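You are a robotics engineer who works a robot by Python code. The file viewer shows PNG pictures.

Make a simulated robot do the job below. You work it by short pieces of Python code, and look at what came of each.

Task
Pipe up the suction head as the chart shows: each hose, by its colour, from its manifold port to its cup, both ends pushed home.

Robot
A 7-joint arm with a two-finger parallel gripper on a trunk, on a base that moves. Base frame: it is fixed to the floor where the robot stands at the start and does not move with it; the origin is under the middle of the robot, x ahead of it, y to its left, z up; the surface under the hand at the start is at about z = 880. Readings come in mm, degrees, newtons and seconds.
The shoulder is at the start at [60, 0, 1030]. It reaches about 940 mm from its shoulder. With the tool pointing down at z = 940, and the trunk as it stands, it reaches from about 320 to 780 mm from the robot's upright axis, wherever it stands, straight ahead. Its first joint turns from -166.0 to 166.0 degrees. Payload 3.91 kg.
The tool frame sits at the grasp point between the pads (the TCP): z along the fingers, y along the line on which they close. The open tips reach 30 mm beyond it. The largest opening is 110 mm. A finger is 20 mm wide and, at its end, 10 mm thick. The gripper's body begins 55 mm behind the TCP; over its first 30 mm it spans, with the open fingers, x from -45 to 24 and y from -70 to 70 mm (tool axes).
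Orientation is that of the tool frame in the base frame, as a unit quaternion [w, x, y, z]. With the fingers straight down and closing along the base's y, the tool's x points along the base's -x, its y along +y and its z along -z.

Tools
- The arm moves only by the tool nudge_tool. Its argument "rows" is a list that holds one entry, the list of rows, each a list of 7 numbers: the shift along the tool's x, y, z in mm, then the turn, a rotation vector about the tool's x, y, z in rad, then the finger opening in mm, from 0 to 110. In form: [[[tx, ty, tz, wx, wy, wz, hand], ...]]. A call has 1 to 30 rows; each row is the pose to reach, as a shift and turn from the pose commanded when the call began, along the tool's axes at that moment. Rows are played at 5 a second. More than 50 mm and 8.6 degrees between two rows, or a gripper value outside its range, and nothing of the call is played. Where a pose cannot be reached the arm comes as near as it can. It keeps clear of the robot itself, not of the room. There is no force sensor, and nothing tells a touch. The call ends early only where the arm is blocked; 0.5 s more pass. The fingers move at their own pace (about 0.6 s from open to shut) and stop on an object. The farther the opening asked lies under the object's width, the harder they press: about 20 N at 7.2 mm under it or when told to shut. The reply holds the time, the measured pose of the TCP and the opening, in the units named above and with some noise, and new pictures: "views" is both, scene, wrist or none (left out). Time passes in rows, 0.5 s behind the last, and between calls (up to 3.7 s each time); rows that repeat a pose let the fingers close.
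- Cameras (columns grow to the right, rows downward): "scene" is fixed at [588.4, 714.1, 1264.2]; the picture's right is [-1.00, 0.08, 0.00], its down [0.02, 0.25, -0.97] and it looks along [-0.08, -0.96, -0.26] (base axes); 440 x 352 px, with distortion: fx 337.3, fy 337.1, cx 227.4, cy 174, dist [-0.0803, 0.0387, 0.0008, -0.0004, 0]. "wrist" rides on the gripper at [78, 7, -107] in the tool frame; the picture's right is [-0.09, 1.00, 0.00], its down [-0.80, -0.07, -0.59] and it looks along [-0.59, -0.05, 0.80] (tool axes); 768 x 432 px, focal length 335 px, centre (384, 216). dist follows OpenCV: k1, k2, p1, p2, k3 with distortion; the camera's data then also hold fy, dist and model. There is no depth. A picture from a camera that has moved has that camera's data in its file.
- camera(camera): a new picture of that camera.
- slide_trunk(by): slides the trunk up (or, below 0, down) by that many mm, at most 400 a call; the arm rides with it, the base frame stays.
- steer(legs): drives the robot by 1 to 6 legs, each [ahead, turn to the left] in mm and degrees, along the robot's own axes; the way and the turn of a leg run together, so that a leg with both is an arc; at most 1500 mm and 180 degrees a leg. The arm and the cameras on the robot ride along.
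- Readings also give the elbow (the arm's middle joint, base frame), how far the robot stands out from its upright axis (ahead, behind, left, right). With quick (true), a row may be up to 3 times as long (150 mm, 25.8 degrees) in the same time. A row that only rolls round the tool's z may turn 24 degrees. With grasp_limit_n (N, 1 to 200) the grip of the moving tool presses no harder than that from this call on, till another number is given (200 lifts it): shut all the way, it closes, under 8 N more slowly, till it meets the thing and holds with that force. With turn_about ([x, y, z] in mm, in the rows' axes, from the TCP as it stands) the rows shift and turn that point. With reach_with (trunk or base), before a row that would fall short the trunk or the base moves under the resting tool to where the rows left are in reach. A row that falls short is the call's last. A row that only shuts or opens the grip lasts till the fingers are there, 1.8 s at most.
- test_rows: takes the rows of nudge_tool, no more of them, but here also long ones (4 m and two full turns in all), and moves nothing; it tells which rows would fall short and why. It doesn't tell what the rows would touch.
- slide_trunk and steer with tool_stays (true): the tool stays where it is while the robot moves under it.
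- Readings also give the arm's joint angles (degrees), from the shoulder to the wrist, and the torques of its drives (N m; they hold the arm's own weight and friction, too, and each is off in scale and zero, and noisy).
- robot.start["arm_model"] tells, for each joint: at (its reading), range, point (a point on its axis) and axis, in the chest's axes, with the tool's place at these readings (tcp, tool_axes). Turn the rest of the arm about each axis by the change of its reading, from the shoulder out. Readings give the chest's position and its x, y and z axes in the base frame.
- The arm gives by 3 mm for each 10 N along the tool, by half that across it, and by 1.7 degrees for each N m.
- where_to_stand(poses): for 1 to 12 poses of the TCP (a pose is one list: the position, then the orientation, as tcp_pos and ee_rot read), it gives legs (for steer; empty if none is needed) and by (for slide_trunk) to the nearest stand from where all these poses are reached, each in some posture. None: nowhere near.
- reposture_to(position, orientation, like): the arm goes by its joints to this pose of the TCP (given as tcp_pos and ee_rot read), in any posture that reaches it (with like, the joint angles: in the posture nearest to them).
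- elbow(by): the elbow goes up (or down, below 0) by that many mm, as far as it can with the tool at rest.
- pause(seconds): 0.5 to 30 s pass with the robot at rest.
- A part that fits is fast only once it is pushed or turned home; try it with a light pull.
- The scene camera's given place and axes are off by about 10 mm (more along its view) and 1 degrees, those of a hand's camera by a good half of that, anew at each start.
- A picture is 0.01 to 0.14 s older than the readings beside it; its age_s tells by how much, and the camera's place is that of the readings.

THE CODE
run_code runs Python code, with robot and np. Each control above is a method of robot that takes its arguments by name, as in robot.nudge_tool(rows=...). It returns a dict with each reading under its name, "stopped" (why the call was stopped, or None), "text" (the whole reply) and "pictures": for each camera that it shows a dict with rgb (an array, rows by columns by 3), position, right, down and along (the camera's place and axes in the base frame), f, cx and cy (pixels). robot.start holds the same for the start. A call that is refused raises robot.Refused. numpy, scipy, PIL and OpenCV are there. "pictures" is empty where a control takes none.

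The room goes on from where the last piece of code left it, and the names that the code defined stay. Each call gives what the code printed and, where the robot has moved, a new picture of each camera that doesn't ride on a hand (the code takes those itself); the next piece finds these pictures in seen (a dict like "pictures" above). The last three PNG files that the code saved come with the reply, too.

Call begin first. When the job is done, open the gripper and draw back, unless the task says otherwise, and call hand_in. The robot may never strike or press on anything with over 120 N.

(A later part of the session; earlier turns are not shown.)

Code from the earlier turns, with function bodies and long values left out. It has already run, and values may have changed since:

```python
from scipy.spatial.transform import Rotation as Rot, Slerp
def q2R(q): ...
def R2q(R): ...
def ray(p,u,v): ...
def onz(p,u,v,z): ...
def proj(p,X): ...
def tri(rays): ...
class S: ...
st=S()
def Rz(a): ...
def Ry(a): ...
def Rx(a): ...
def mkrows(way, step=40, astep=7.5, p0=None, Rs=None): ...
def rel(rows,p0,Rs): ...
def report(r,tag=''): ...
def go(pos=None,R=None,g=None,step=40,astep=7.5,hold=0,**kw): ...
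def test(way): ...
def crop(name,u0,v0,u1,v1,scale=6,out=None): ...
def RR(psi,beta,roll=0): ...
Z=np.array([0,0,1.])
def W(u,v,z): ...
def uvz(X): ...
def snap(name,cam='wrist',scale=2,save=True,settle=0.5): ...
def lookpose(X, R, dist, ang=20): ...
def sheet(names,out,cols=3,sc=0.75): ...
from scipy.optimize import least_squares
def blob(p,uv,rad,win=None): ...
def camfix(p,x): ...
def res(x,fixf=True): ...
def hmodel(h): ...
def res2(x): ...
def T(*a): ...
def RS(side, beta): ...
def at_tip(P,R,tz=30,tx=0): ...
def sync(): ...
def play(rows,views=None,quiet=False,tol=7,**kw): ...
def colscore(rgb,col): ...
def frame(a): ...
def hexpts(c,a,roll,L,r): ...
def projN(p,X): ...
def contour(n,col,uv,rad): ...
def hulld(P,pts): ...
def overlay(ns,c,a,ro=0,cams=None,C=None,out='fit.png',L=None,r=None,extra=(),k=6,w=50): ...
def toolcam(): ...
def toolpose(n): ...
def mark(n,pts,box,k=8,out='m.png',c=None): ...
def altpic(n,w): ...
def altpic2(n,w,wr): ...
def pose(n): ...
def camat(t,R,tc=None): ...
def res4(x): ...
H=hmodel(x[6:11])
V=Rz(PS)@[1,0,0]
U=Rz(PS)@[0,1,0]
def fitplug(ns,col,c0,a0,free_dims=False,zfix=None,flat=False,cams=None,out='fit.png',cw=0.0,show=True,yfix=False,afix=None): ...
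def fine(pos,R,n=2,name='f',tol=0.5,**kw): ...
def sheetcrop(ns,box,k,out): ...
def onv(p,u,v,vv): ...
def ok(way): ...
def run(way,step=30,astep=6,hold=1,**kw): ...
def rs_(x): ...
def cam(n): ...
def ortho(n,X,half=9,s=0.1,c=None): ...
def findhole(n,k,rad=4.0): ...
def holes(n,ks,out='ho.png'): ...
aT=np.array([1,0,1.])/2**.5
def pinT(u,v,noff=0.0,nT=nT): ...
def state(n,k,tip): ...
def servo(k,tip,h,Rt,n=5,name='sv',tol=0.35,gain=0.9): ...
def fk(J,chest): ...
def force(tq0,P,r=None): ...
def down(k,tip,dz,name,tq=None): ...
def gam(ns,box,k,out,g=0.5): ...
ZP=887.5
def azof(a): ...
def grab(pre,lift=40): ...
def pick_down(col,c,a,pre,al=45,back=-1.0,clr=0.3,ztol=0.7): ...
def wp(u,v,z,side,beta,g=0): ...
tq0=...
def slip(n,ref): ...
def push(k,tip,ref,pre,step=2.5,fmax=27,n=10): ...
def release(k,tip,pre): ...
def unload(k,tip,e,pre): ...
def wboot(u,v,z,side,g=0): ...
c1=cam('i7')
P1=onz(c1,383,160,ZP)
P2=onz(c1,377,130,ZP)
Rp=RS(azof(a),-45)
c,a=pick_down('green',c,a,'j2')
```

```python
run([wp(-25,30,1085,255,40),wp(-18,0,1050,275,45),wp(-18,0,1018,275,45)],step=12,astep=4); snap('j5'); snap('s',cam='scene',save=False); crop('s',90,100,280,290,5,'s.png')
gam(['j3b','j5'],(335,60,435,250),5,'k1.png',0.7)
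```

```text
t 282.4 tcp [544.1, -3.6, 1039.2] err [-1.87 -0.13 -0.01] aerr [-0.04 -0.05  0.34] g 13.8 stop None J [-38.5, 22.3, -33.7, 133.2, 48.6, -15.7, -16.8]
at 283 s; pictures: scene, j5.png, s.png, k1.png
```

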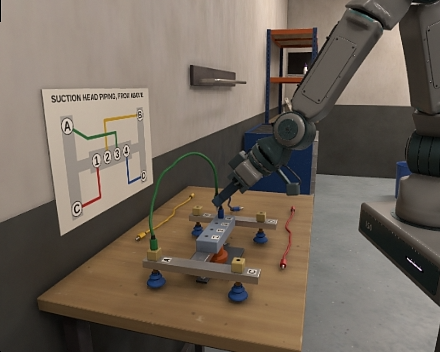

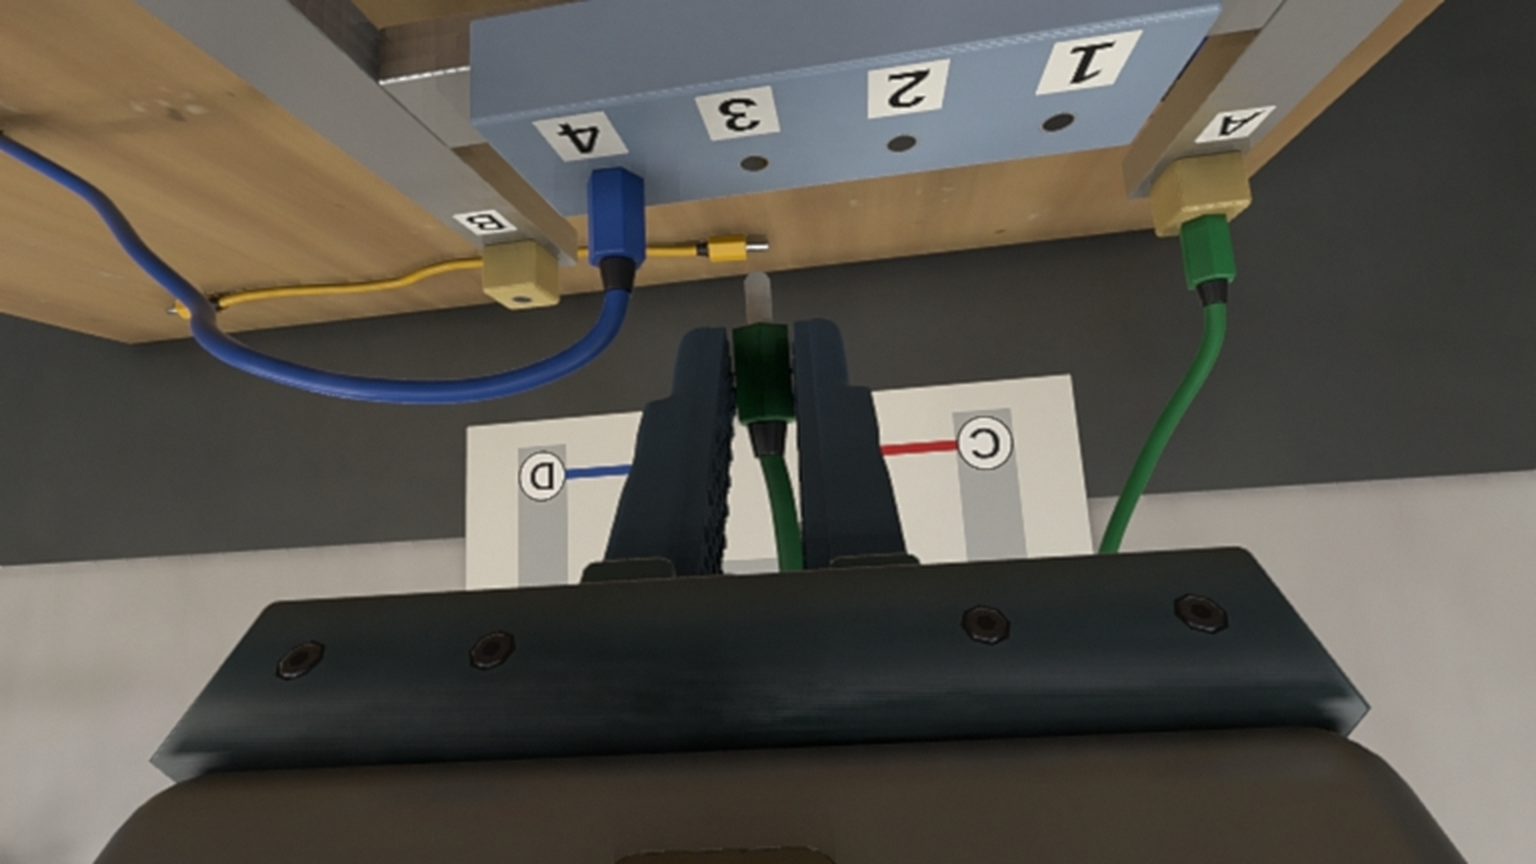

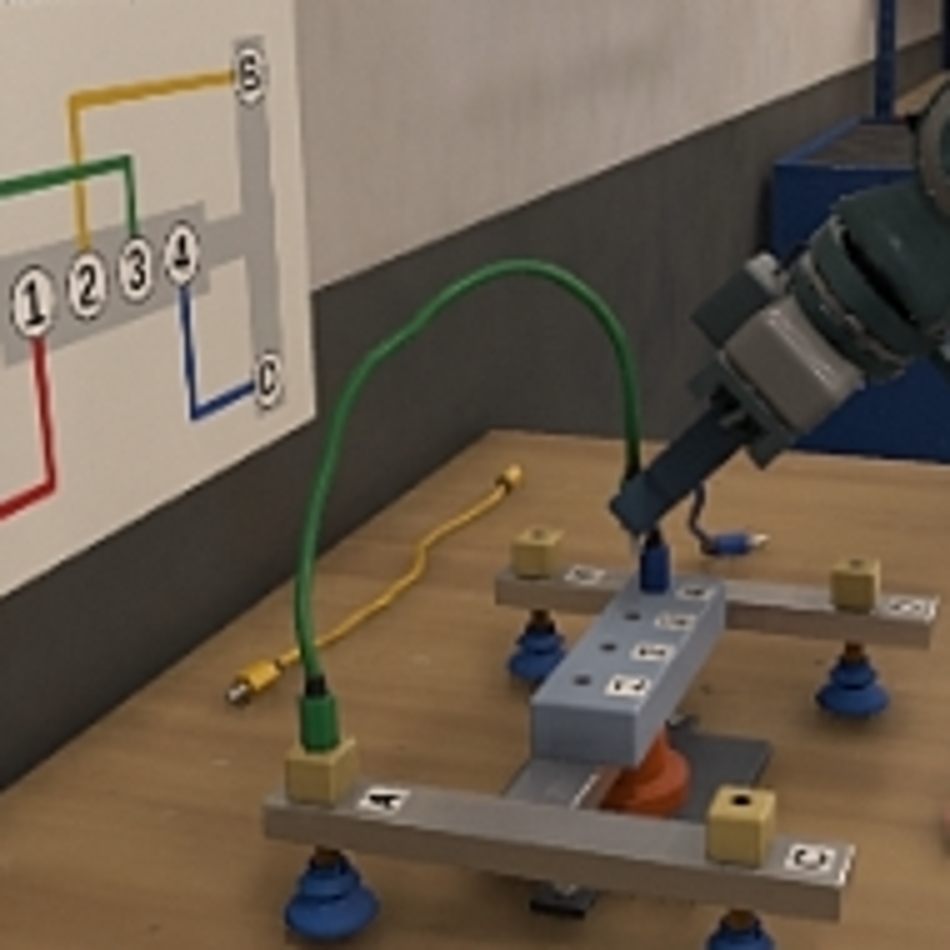

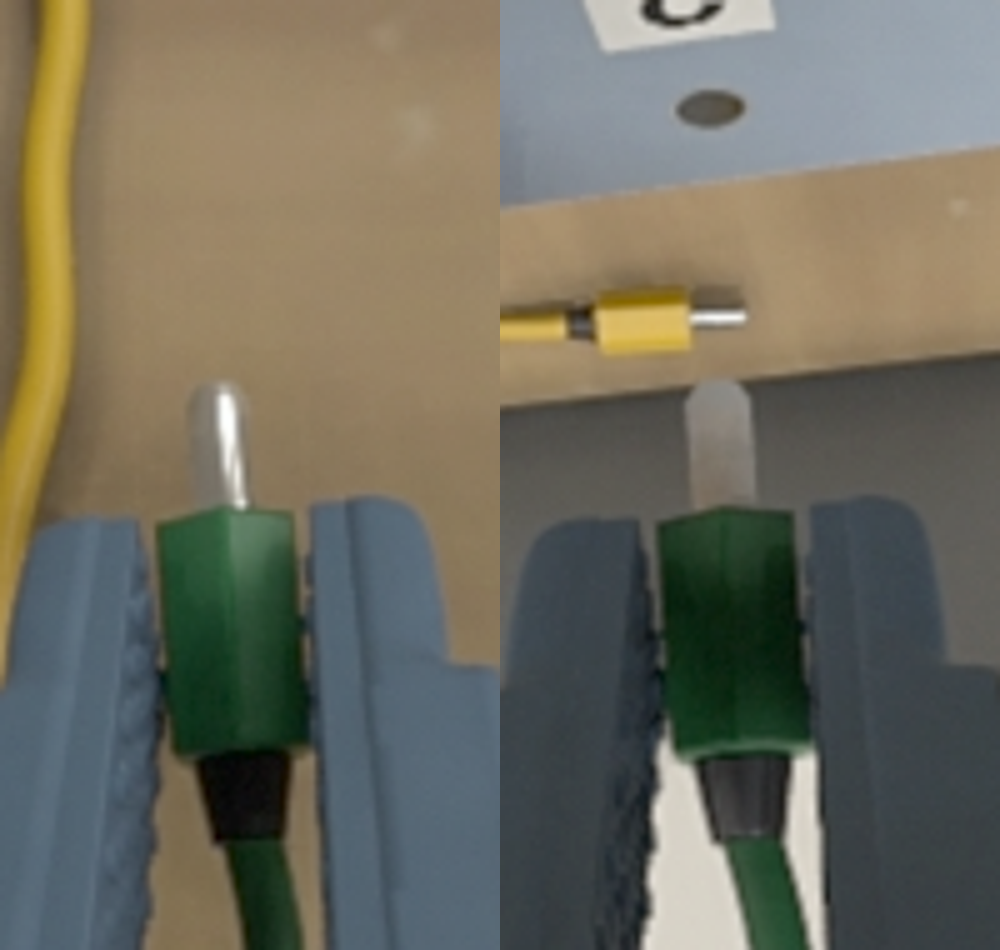

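```python
def locate(n,ks):
    t,R=pose(n); ob=[]
    for k in ks:
        f=findhole(n,k)
        if f is not None and f['score']>20 and np.hypot(*f['d'])<3.9: ob.append((H[k],f['uv']))
    def rs(x):
        c=camat(t+x[:3],Rot.from_rotvec(np.radians(x[3:])).as_matrix()@R)
        return np.r_[x[:3]/0.6,x[3:]/0.1,np.concatenate([(proj(c,X)-uv)/0.2 for X,uv in ob]) if ob else []]
    x=least_squares(rs,np.zeros(6),loss='soft_l1',f_scale=2).x
    return t+x[:3],Rot.from_rotvec(np.radians(x[3:])).as_matrix()@R,len(ob),x[:3]
def servo(k,ks,tip,h,Rt,n=5,name='sv',tol=0.5,gain=0.7):
    for i in range(n+1):
        snap(name,save=False); t,R,m,dx=locate(name,ks); e=t+R@tip-H[k]; er=Rot.from_matrix(Rt@R.T).as_rotvec()
        print('  pin-hole u %.2f v %.2f z %.2f'%(e@U,e@V,e[2]),'n',m,'corr',dx,'ang',np.degrees(er))
        d=np.array([0,0,h])-e
        if i==n or (np.linalg.norm(d[:2])<tol and abs(d[2])<1.3): break
        Rn=st.R; p=st.pos
        if np.degrees(np.linalg.norm(er))>0.8:
            Rn=Rot.from_rotvec(er).as_matrix()@st.R; p=st.pos+st.R@tip-Rn@tip
        go(p+d*np.array([gain,gain,0.9]),Rn,step=6,quiet=True)
    return e
def start(k,tip,nst=3):
    global tq0
    tq0=np.array(st.last['joint torques'])
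    for i in range(nst):
        e,F=down(k,tip,3,'d%d'%i)
        if i==0 and abs(F[2])<4: tq0=np.array(st.last['joint torques'])
        if F[2]>8: break
    gam(['sv']+['d%d'%j for j in range(i+1)],(345,100,415,230),6,'k1.png',0.7)
tip=pinT(378.1,135.3,-0.6); print(tip,(tip-[0,0,30])@aT)
Ri=RS(275,45)
servo('p3',['p1','p2','p3'],tip,9,Ri,n=2); servo('p3',['p1','p2','p3'],tip,4,Ri,n=5); start('p3',tip)
```

```text
[15.57 -0.22 44.72] 21.420784977314042
  pin-hole u -0.69 v -1.64 z 28.66 n 3 corr [ 0.17 -0.52  0.15] ang [ 0.06  0.01 -0.3 ]
  pin-hole u -0.83 v 0.21 z 9.78 n 3 corr [-0.59 -0.19 -0.91] ang [ 0.04 -0.02 -0.34]
  pin-hole u 0.26 v -0.01 z 8.65 n 3 corr [ 0.17 -0.55 -0.52] ang [ 0.01  0.01 -0.38]
  pin-hole u 0.25 v -0.08 z 8.72 n 3 corr [ 0.14 -0.55 -0.55] ang [-0.    0.01 -0.38]
  pin-hole u 0.59 v -0.31 z 3.51 n 3 corr [-0.09  0.41 -0.3 ] ang [ 0.02  0.   -0.39]
  pin-hole u -0.36 v 0.21 z 4.35 n 3 corr [0.04 0.15 0.17] ang [-0.02  0.   -0.34]
d0 pin u 0.19 v 0.44 z 2.00 | cmd u 0.31 v 0.66 z 2.97 g 13.7 F [ 0.04  0.59 -0.2 ]
d1 pin u -0.02 v 1.53 z 0.07 | cmd u 0.31 v 0.66 z -0.03 g 13.7 F [-0.26 -0.94  0.87]
d2 pin u 0.52 v 0.30 z -4.19 | cmd u 0.31 v 0.66 z -3.03 g 13.7 F [-1.   -3.03  1.91]
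at 291 s; pictures: scene, k1.png
```

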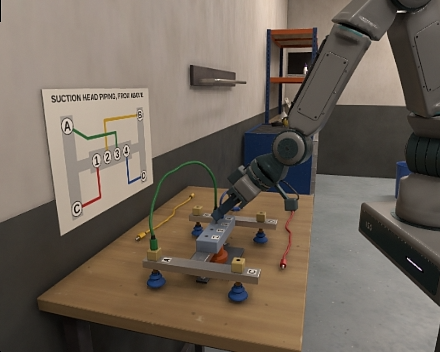

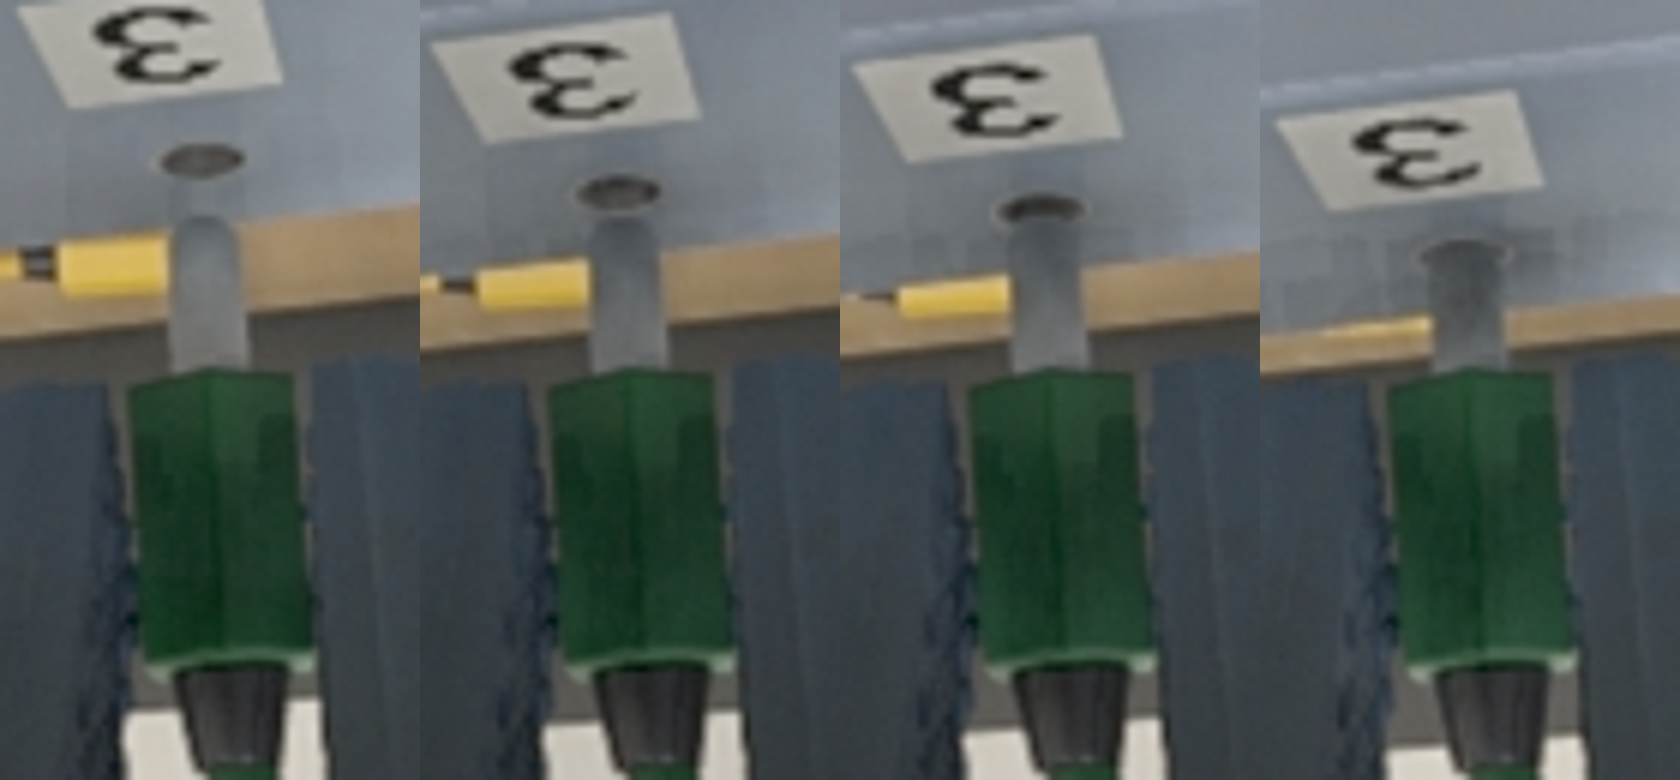

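```python
go(st.pos-V*0.7,quiet=True)
ns=push('p3',tip,'d2','e')
gam(ns[-4:],(345,100,415,240),6,'k1.png',0.7)
```

```text
e0 pin u 0.19 v 0.60 z -5.13 | cmd u 0.31 v -0.04 z -5.53 g 13.7 F [0.98 1.07 4.83]
     slip 0.0 depth 5.1
e1 pin u 0.03 v 0.88 z -8.66 | cmd u 0.31 v -0.04 z -8.03 g 13.7 F [ 1.79 -2.69  4.45]
     slip 0.0 depth 8.7
e2 pin u -0.37 v -0.45 z -8.31 | cmd u 0.31 v -0.04 z -10.53 g 13.7 F [ 1.79 -1.5   7.36]
     slip 0.0 depth 8.3
e3 pin u -0.31 v 0.21 z -10.29 | cmd u 0.31 v -0.04 z -13.03 g 13.7 F [ 1.14 -1.38 12.28]
     slip 0.0 depth 10.2
e4 pin u -0.32 v 0.15 z -12.78 | cmd u 0.31 v -0.04 z -15.53 g 13.7 F [ 0.28 -0.97 11.16]
     slip 0.0 depth 12.8
e5 pin u 1.00 v -0.35 z -14.37 | cmd u 0.31 v -0.04 z -18.03 g 13.7 F [ 0.25 -1.3  12.89]
     slip 0.0 depth 14.3
at 297 s; pictures: scene, k1.png
```

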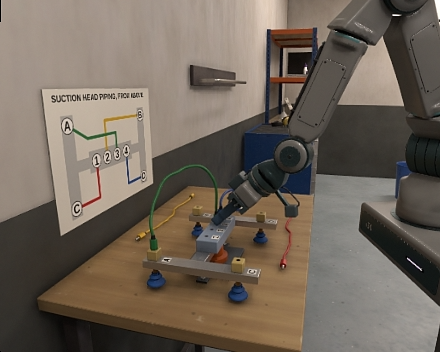

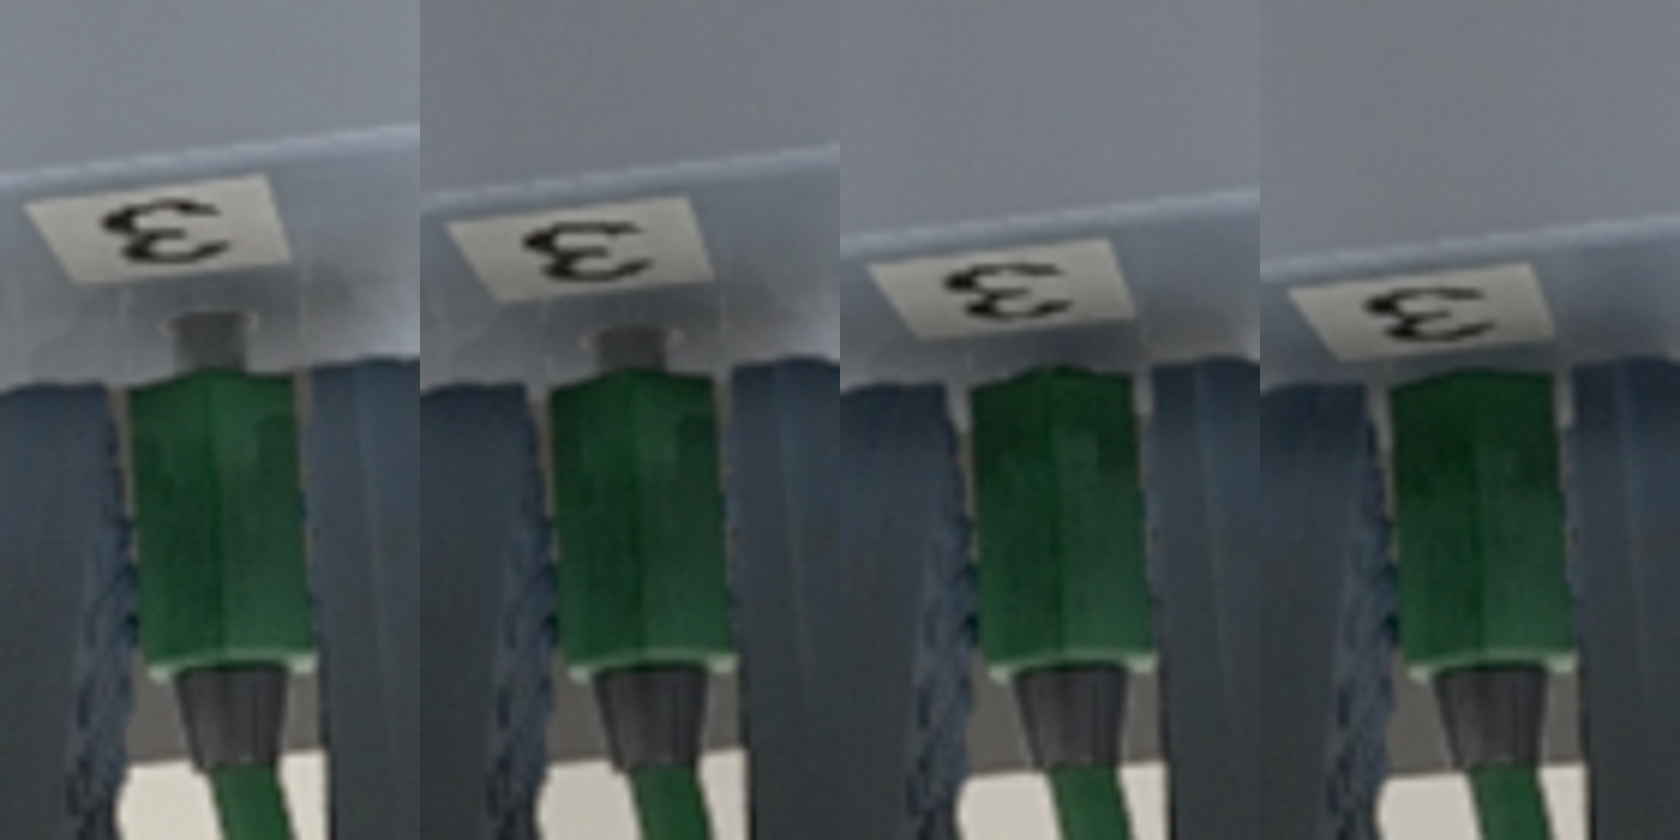

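```python
def cur(k,tip,n):
    t,R=pose(n); return t+R@tip-H[k]
def repress(k,tip,last,up=5,fmax=17):
    global tq0
    e=cur(k,tip,last); ec=st.pos+st.R@tip-H[k]; go(st.pos+[0,0,e[2]-ec[2]-1.0],step=2,quiet=True)
    go(g=22,hold=2,quiet=True); go(st.pos+[0,0,up+2],step=3,quiet=True); go(st.pos-[0,0,1],quiet=True); snap('r0',save=False); tq0=np.array(st.last['joint torques'])
    go(g=0,hold=3,quiet=True); down(k,tip,0,'r1'); ns=['r1']
    for i in range(2,9):
        e,F=down(k,tip,2,'r%d'%i); s_=slip('r%d'%i,'r1'); ns.append('r%d'%i); print('    slip %.1f'%s_)
        if F[2]>fmax or s_>1.0: break
    unload(k,tip,e,'r'); gam([ns[0],ns[-2],ns[-1],'rr'],(345,100,415,240),6,'k1.png',0.7)
repress('p3',tip,ns[-1])
```

```text
r1 pin u -0.56 v -0.03 z -9.98 | cmd u 0.31 v -0.04 z -9.37 g 13.9 F [-0.04 -0.6   1.44]
r2 pin u -0.51 v -0.44 z -9.87 | cmd u 0.31 v -0.04 z -11.37 g 13.9 F [-0.6  -2.13  7.67]
    slip 0.0
r3 pin u 0.03 v -0.48 z -10.15 | cmd u 0.31 v -0.04 z -13.37 g 13.8 F [-1.04 -3.86 12.5 ]
    slip 0.0
r4 pin u -0.46 v -0.43 z -10.64 | cmd u 0.31 v -0.04 z -15.37 g 13.8 F [-1.01 -3.38 17.7 ]
    slip 0.1
ru pin u 0.21 v -0.81 z -9.82 | cmd u 0.31 v -0.04 z -11.64 g 13.8 F [-0.7  -2.65  8.68]
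at 307 s; pictures: scene, k1.png
```

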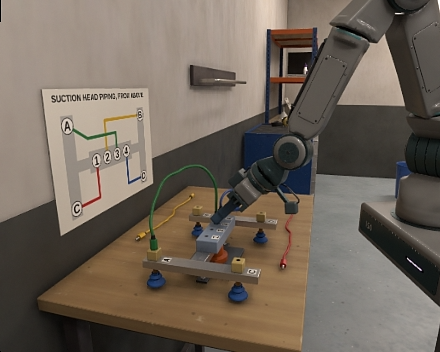

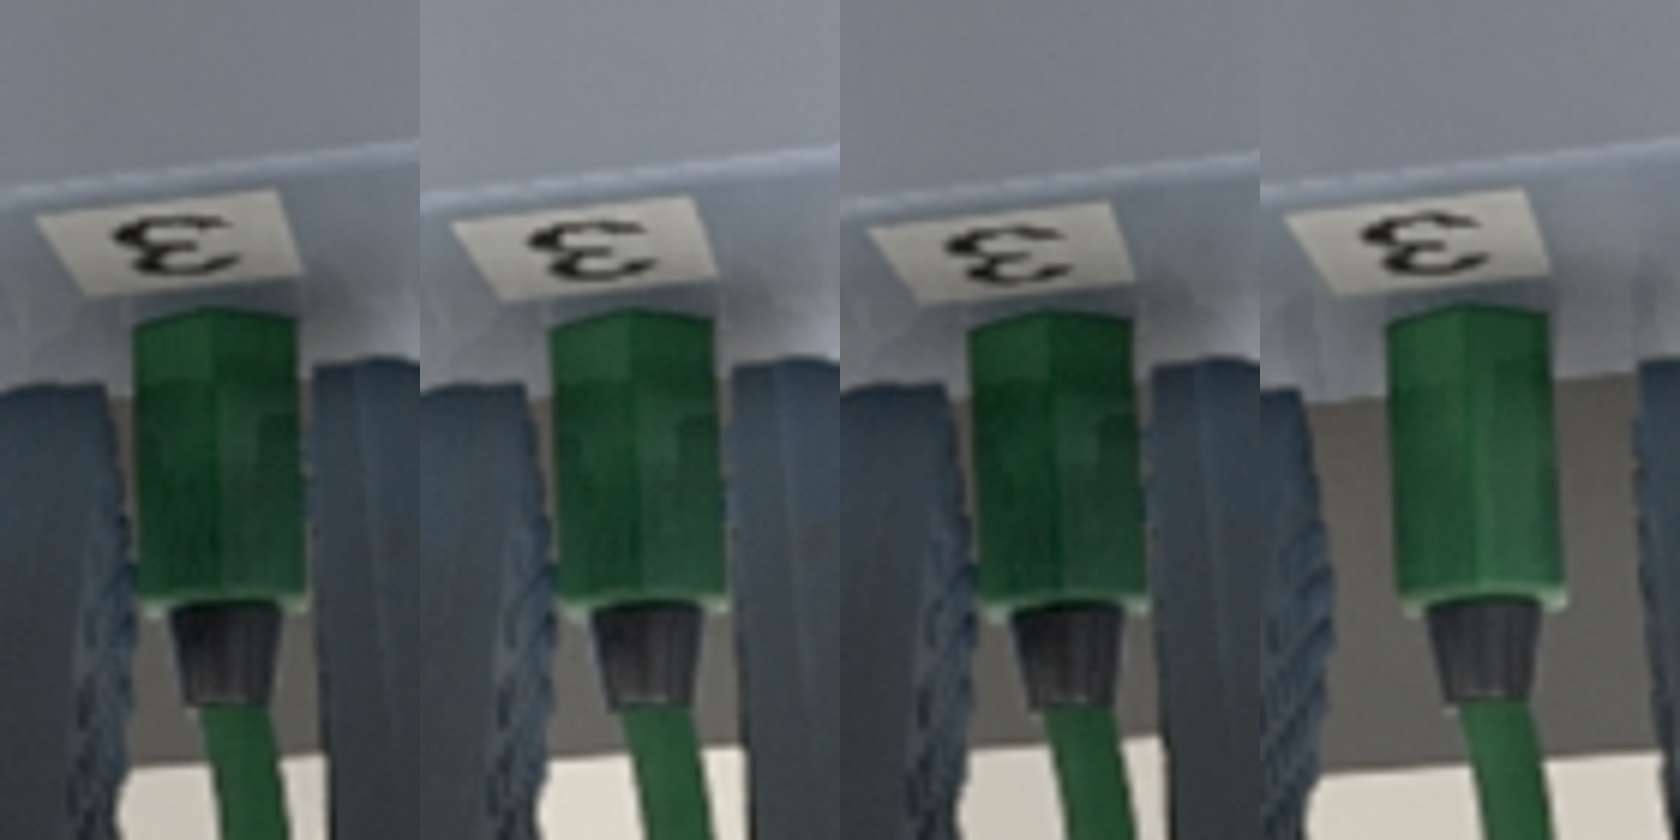

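```python
go(st.pos+[0,0,2],g=28,step=4,quiet=True); go(st.pos-st.R[:,2]*70,step=15,quiet=True); snap('k0')
Py=W(-71,227,ZP)
run([wp(-60,-70,1130,280,30,28),wp(-170,0,1130,320,0,28),wp(-140,150,1080,365,-30,28),wp(-75,215,1000,372,-45,28),wp(-72,222,940,372,-45,28)],step=25,astep=6); snap('k1')
c,a,ro=fitplug(['k1'],'yellow',Py,U,zfix=ZP,flat=True)
```

```text
t 318.3 tcp [746.5, -154.5, 963.1] err [-0.01 -0.57  1.89] aerr [-0.59  0.03  0.31] g 27.6 stop None J [6.2, 70.0, -41.3, 58.9, 87.0, 81.2, 62.2]
c [-66.66 225.19 887.5 ] a(uvz) [0.994, 0.112, -0.0] az 6.4 el -0.0 roll 40 L 21.00 r 7.40 mad 0.46
at 319 s; pictures: scene, k0.png, k1.png, fit.png
```

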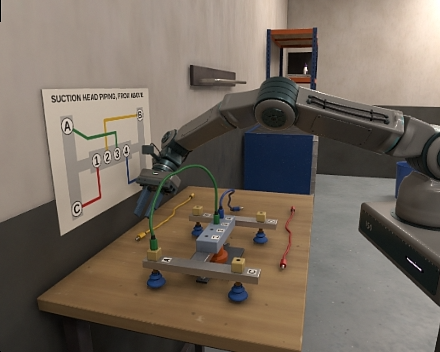

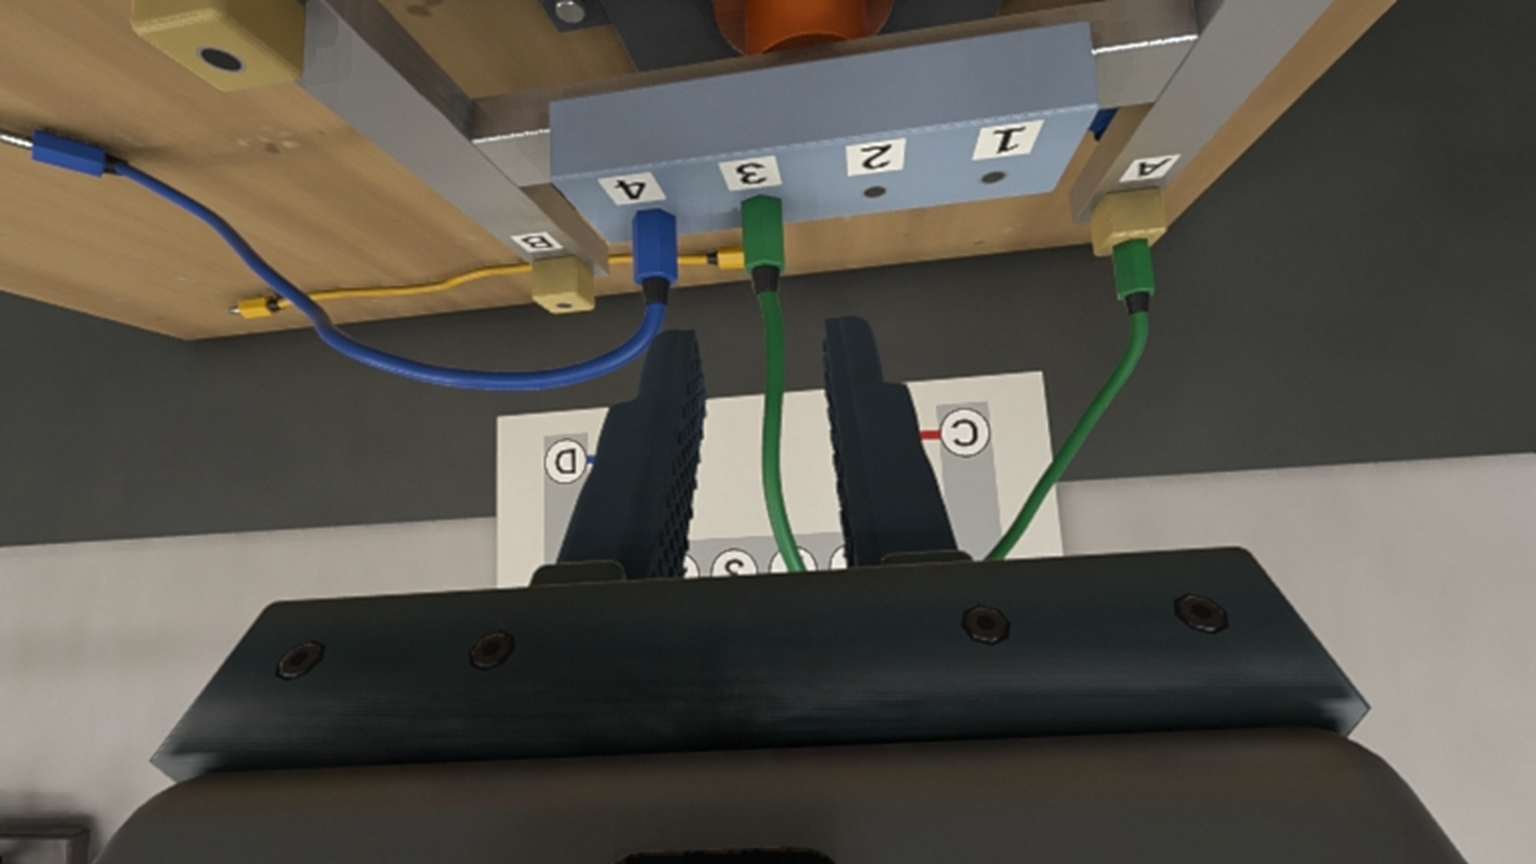

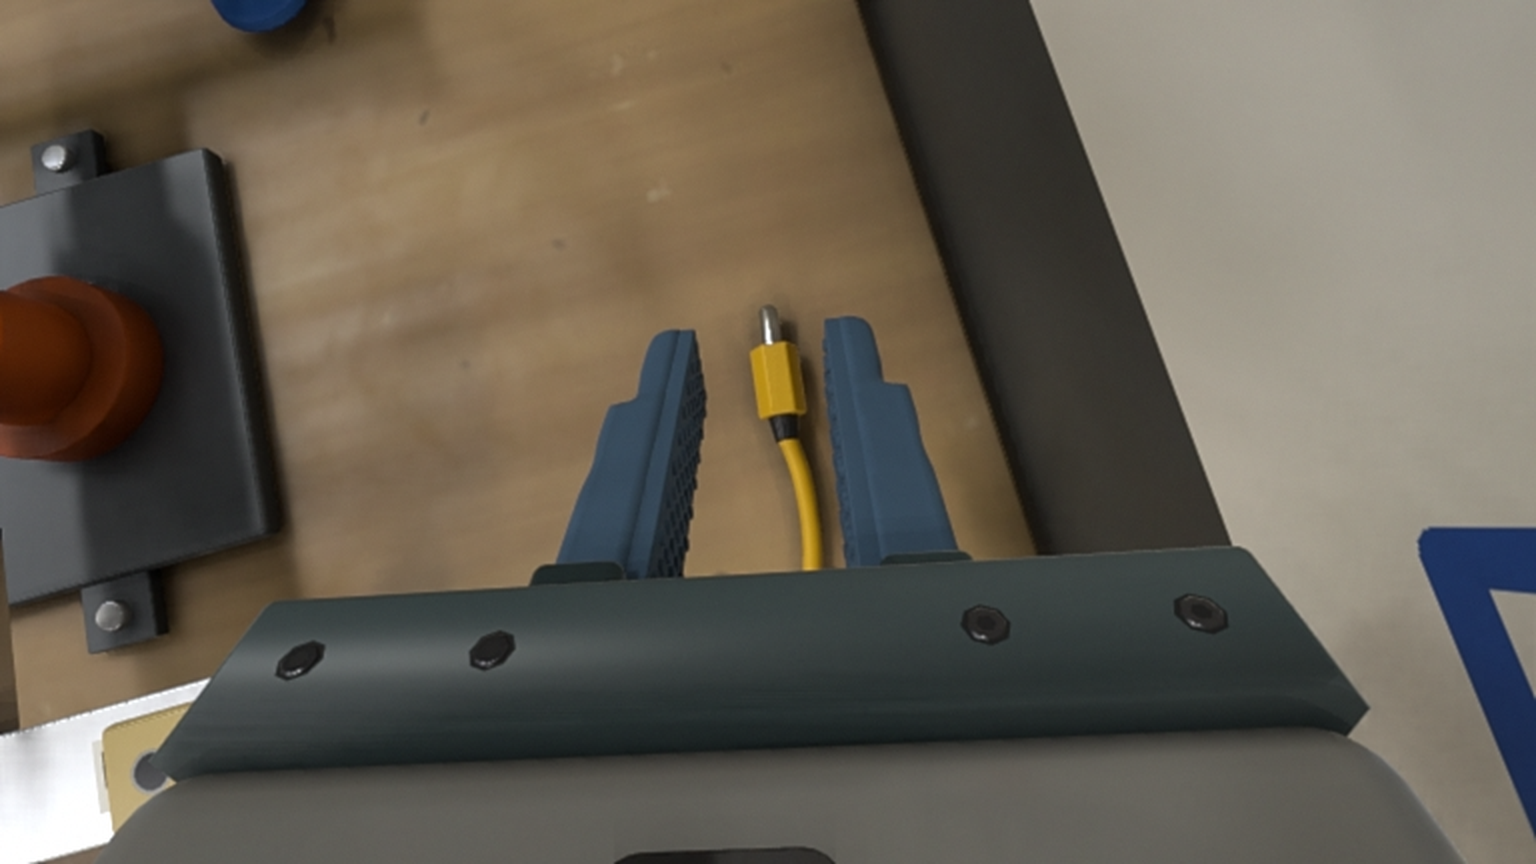

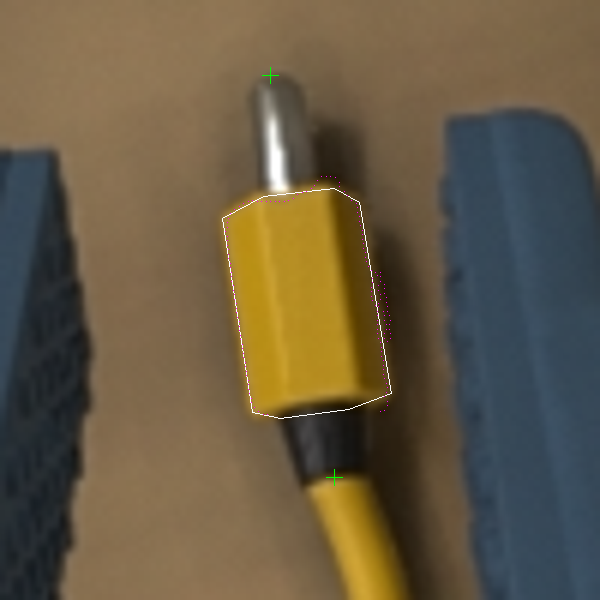

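```python
def pick_down(col,c,a,pre,al=45,back=-0.3,clr=0.3,ztol=0.7,side=None,nmax=6,lat=1.5):
    ztip=880+clr+10*np.sin(np.radians(al)); sd=lambda a: azof(a) if side is None else side
    Rg=RS(sd(a),-al); G=np.r_[c[:2]-a[:2]*back,ztip]
    run([(at_tip(G+[0,0,7],Rg),Rg,28)],step=15,quiet=True); tq=None
    for i in range(nmax+1):
        snap(pre,save=False); c,a,ro=fitplug([pre],col,c,a,zfix=ZP,flat=True); t,R=pose(pre)
        if tq is None: tq=np.array(st.last['joint torques'])
        G=np.r_[c[:2]-a[:2]*back,ztip]; Rg=RS(sd(a),-al); e=G-(t+R@[0,0,30]); er=Rot.from_matrix(Rg@R.T).as_rotvec(); b=np.cross(Z,a)
        print('  need',np.array([e@a,e@b,e[2]]),np.degrees(er),'F',force(tq,G)[0])
        if i>0 and abs(e@a)<1.0 and abs(e@b)<lat and abs(e[2])<ztol: break
        if i==nmax: break
        if abs(e@b)<lat: e=e-b*(e@b)*0.5
        Rn=Rot.from_rotvec(er).as_matrix()@st.R if np.degrees(np.linalg.norm(er))>1.5 else st.R
        go(st.pos+st.R@[0,0,30]-Rn@[0,0,30]+e*(0.9 if i==0 else 0.8),Rn,step=4,quiet=True)
    return c,a
c,a=pick_down('yellow',c,a,'k2',side=10.5); grab('k3',lift=30)
gam(['k2','k3a','k3b'],(335,110,435,250),6,'k1.png',0.8)
```

```text
c [-68.1  226.01 887.5 ] a(uvz) [0.999, 0.049, -0.0] az 2.8 el -0.0 roll 32 L 21.00 r 7.40 mad 0.80
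  need [ 0.71 -0.92 -5.68] [ 0.26  0.07 -0.31] F [0. 0. 0.]
c [-67.29 225.56 887.5 ] a(uvz) [0.997, 0.073, -0.0] az 4.2 el -0.0 roll 32 L 21.00 r 7.40 mad 0.79
  need [ 0.11  0.41 -1.54] [ 0.22  0.05 -0.25] F [-0.   -0.29 -0.06]
c [-67.04 225.72 887.5 ] a(uvz) [0.997, 0.08, -0.0] az 4.6 el -0.0 roll 32 L 21.00 r 7.40 mad 0.85
  need [-1.09  0.12  0.27] [ 0.15  0.01 -0.25] F [-0.17 -0.11 -0.13]
c [-67.45 224.98 887.5 ] a(uvz) [0.997, 0.074, -0.0] az 4.3 el -0.0 roll 31 L 21.00 r 7.40 mad 0.98
  need [ 0.29 -0.32 -0.93] [ 0.21  0.01 -0.18] F [-0.26 -0.13 -0.19]
c [-67.26 225.16 887.5 ] a(uvz) [0.998, 0.066, -0.0] az 3.8 el -0.0 roll 32 L 21.00 r 7.40 mad 0.91
  need [-0.68 -0.56  0.11] [ 0.14  0.07 -0.27] F [-0.11 -0.03 -0.19]
 t 325.7 tcp [751.5, -151.0, 908.4] err [-0.71 -1.04 -0.32] aerr [-0.16 -0.03  0.22] g 13.8 stop None J [7.4, 76.5, -40.3, 54.3, 89.2, 79.9, 60.4]
noff -0.3331414581617764
 t 327.2 tcp [751.5, -150.0, 937.2] err [-0.71 -0.04 -1.52] aerr [-0.16 -0.03  0.22] g 13.8 stop None J [7.0, 73.5, -40.5, 55.5, 87.7, 81.0, 61.7]
at 328 s; pictures: scene, fit.png, k1.png
```

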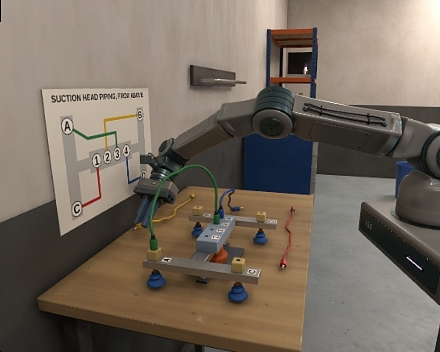

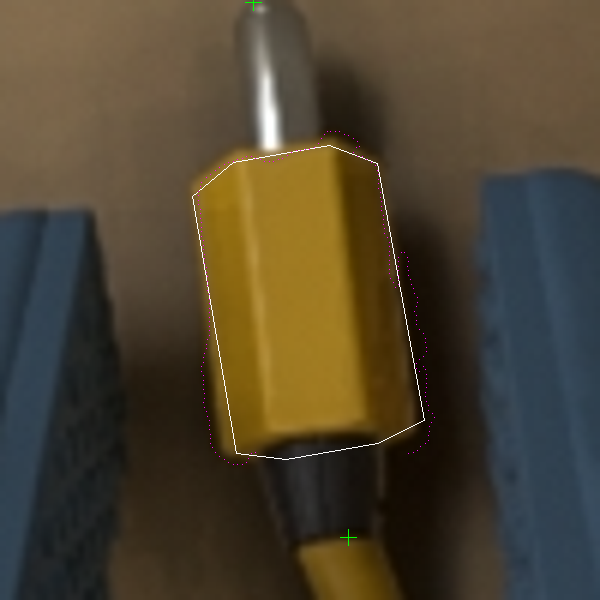

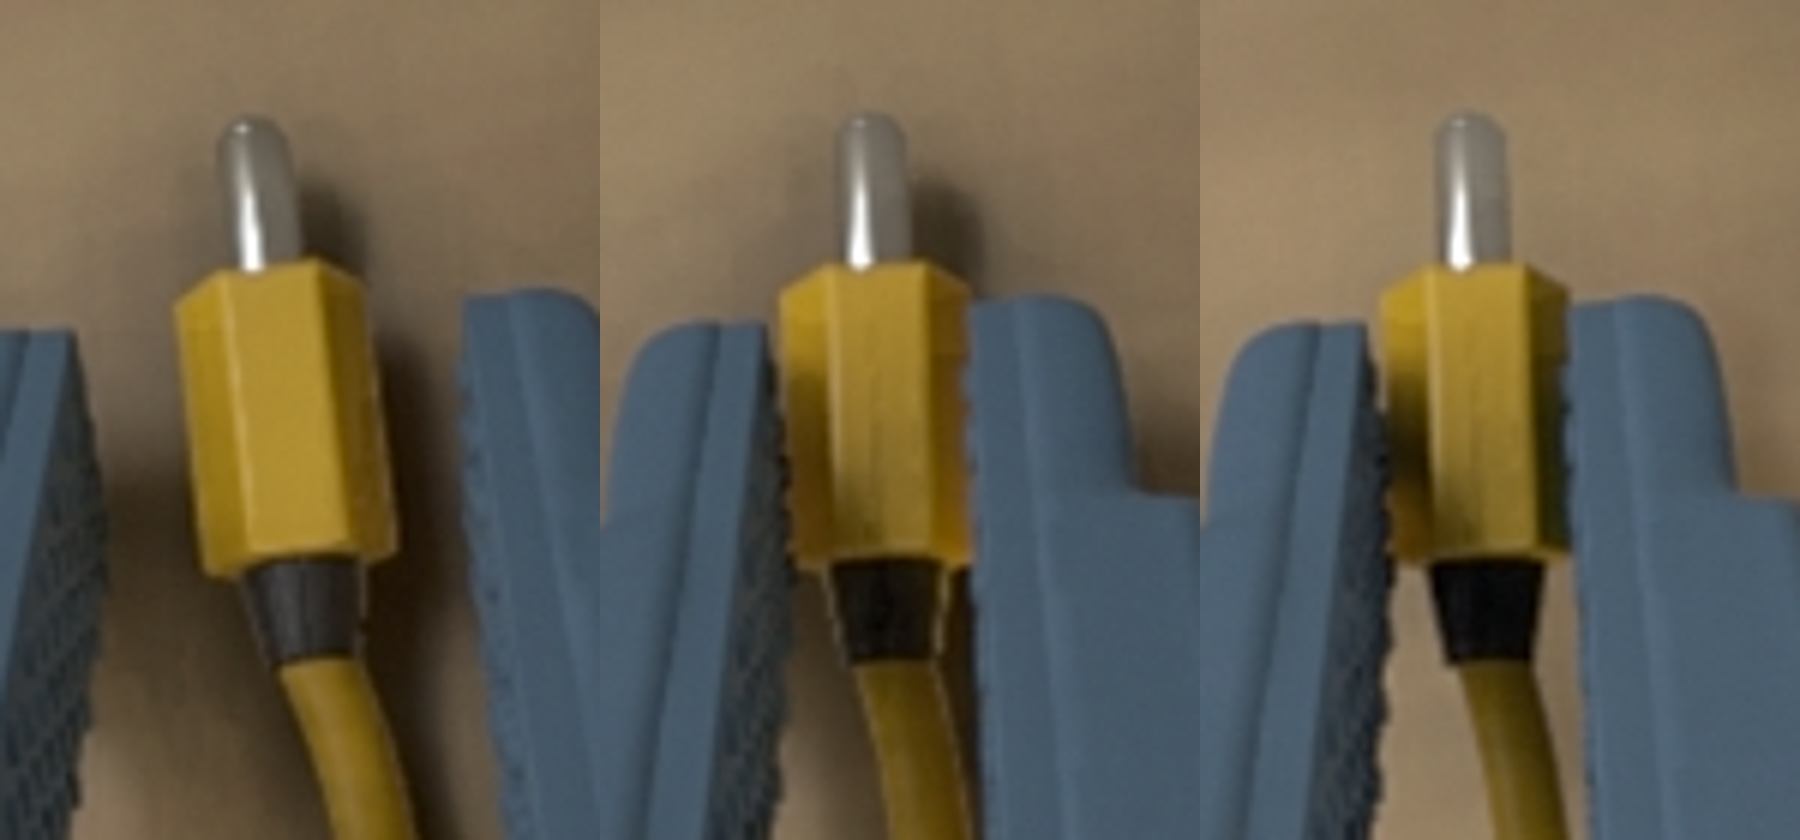

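```python
run([wp(-80,212,960,12,-40),wp(-110,185,1010,16,-10),wp(-135,140,1022,20,25),wp(-125,85,1018,24,45)],step=12,astep=4); snap('k4'); snap('s',cam='scene',save=False); crop('s',90,100,280,290,5,'s.png')
gam(['k3b','k4'],(335,60,435,250),5,'k1.png',0.7)
```

```text
t 333.6 tcp [626.2, -126.9, 1039.1] err [ 1.04 -1.35 -0.11] aerr [-0.5   0.08  0.11] g 13.7 stop None J [-27.2, 79.7, -80.7, 61.0, 31.7, 95.0, 99.6]
at 334 s; pictures: scene, k4.png, s.png, k1.png
```

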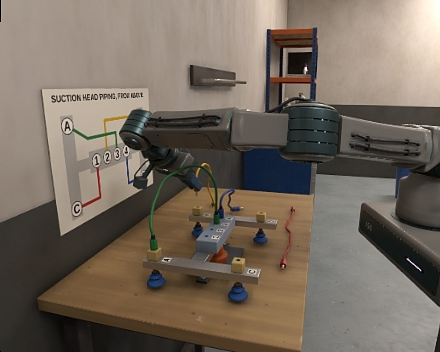

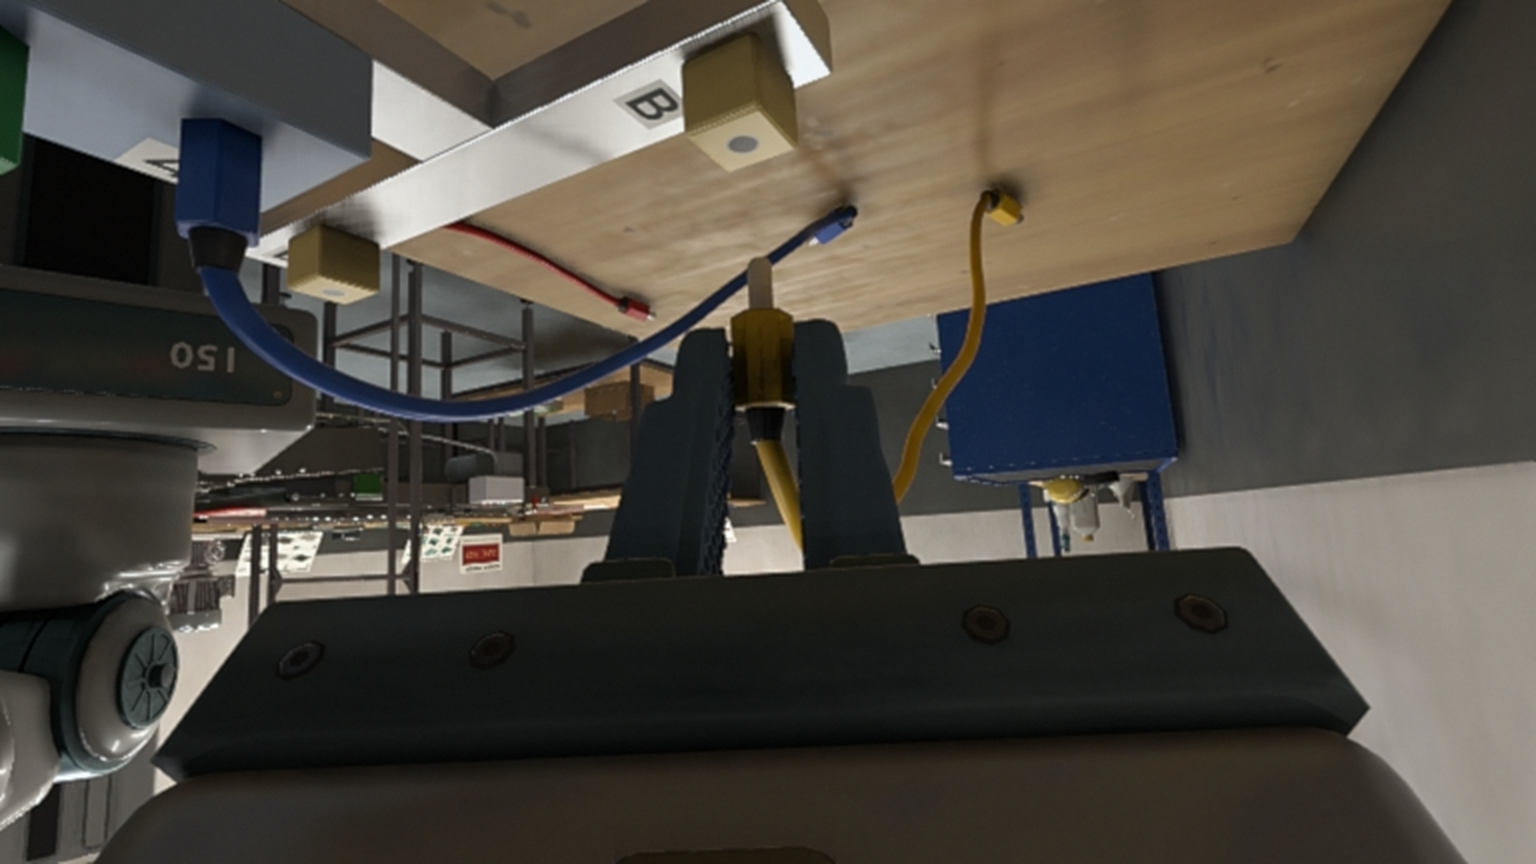

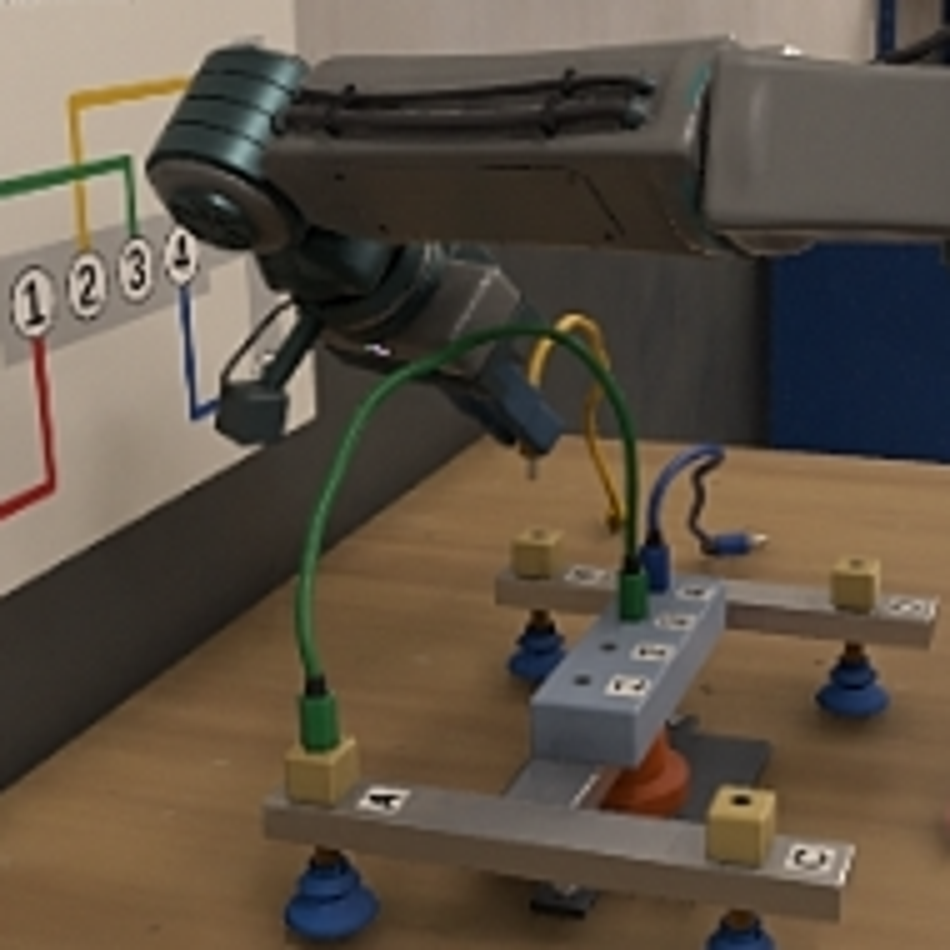

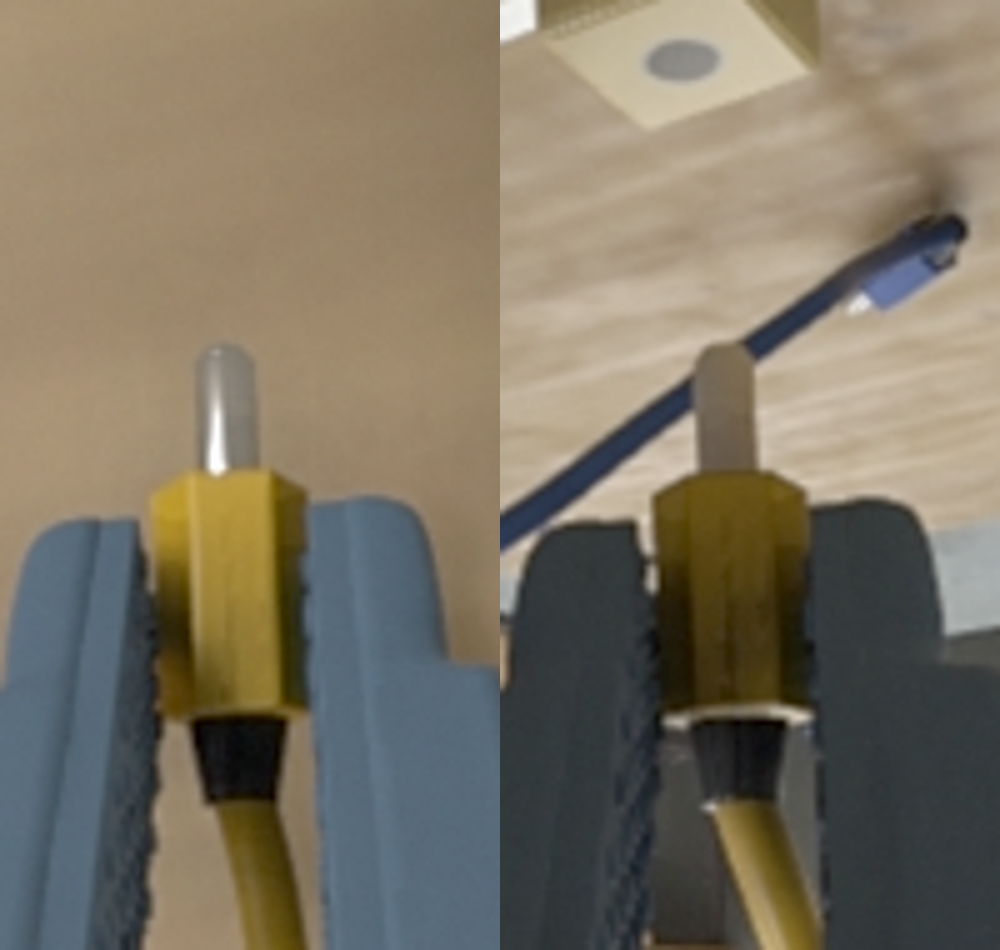

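```python
print(st.last['elbow'])
r=robot.elbow(by=120); print(r['text']); report(r)
snap('k5'); snap('s',cam='scene',save=False); crop('s',90,60,340,290,4,'s.png')
```

```text
[408.4, 139.3, 1190.6]
time_s: 336.3
tcp_pos: [626.1, -127.4, 1038.9]
ee_rot: [0.154, 0.847, 0.37, -0.351]
gripper_width: 13.7
joint angles: [-6.1, 57.0, -16.1, 61.3, -21.3, 91.7, 131.5]
joint torques: [-1.16, -25.41, -1.76, -5.45, -0.6, 0.7, -0.1]
elbow: [398.5, 24.6, 1306.4]
trunk travel left (down, up): [-575.0, 35.0]
robot x, y, heading: [2.1, -4.7, -0.1]
stands out: [782.0, 250.0, 258.0, 258.0]
chest position: [0.0, -0.9, 1129.9]
chest axes: [[1.0, -0.0001, -0.0001], [0.0001, 1.0, 0.0002], [0.0001, -0.0002, 1.0]]
 t 336.3 tcp [626.1, -127.4, 1038.9] err [ 0.94 -1.85 -0.31] aerr [-0.08 -0.02  0.31] g 13.7 stop None J [-6.1, 57.0, -16.1, 61.3, -21.3, 91.7, 131.5]
at 337 s; pictures: scene, k5.png, s.png
```

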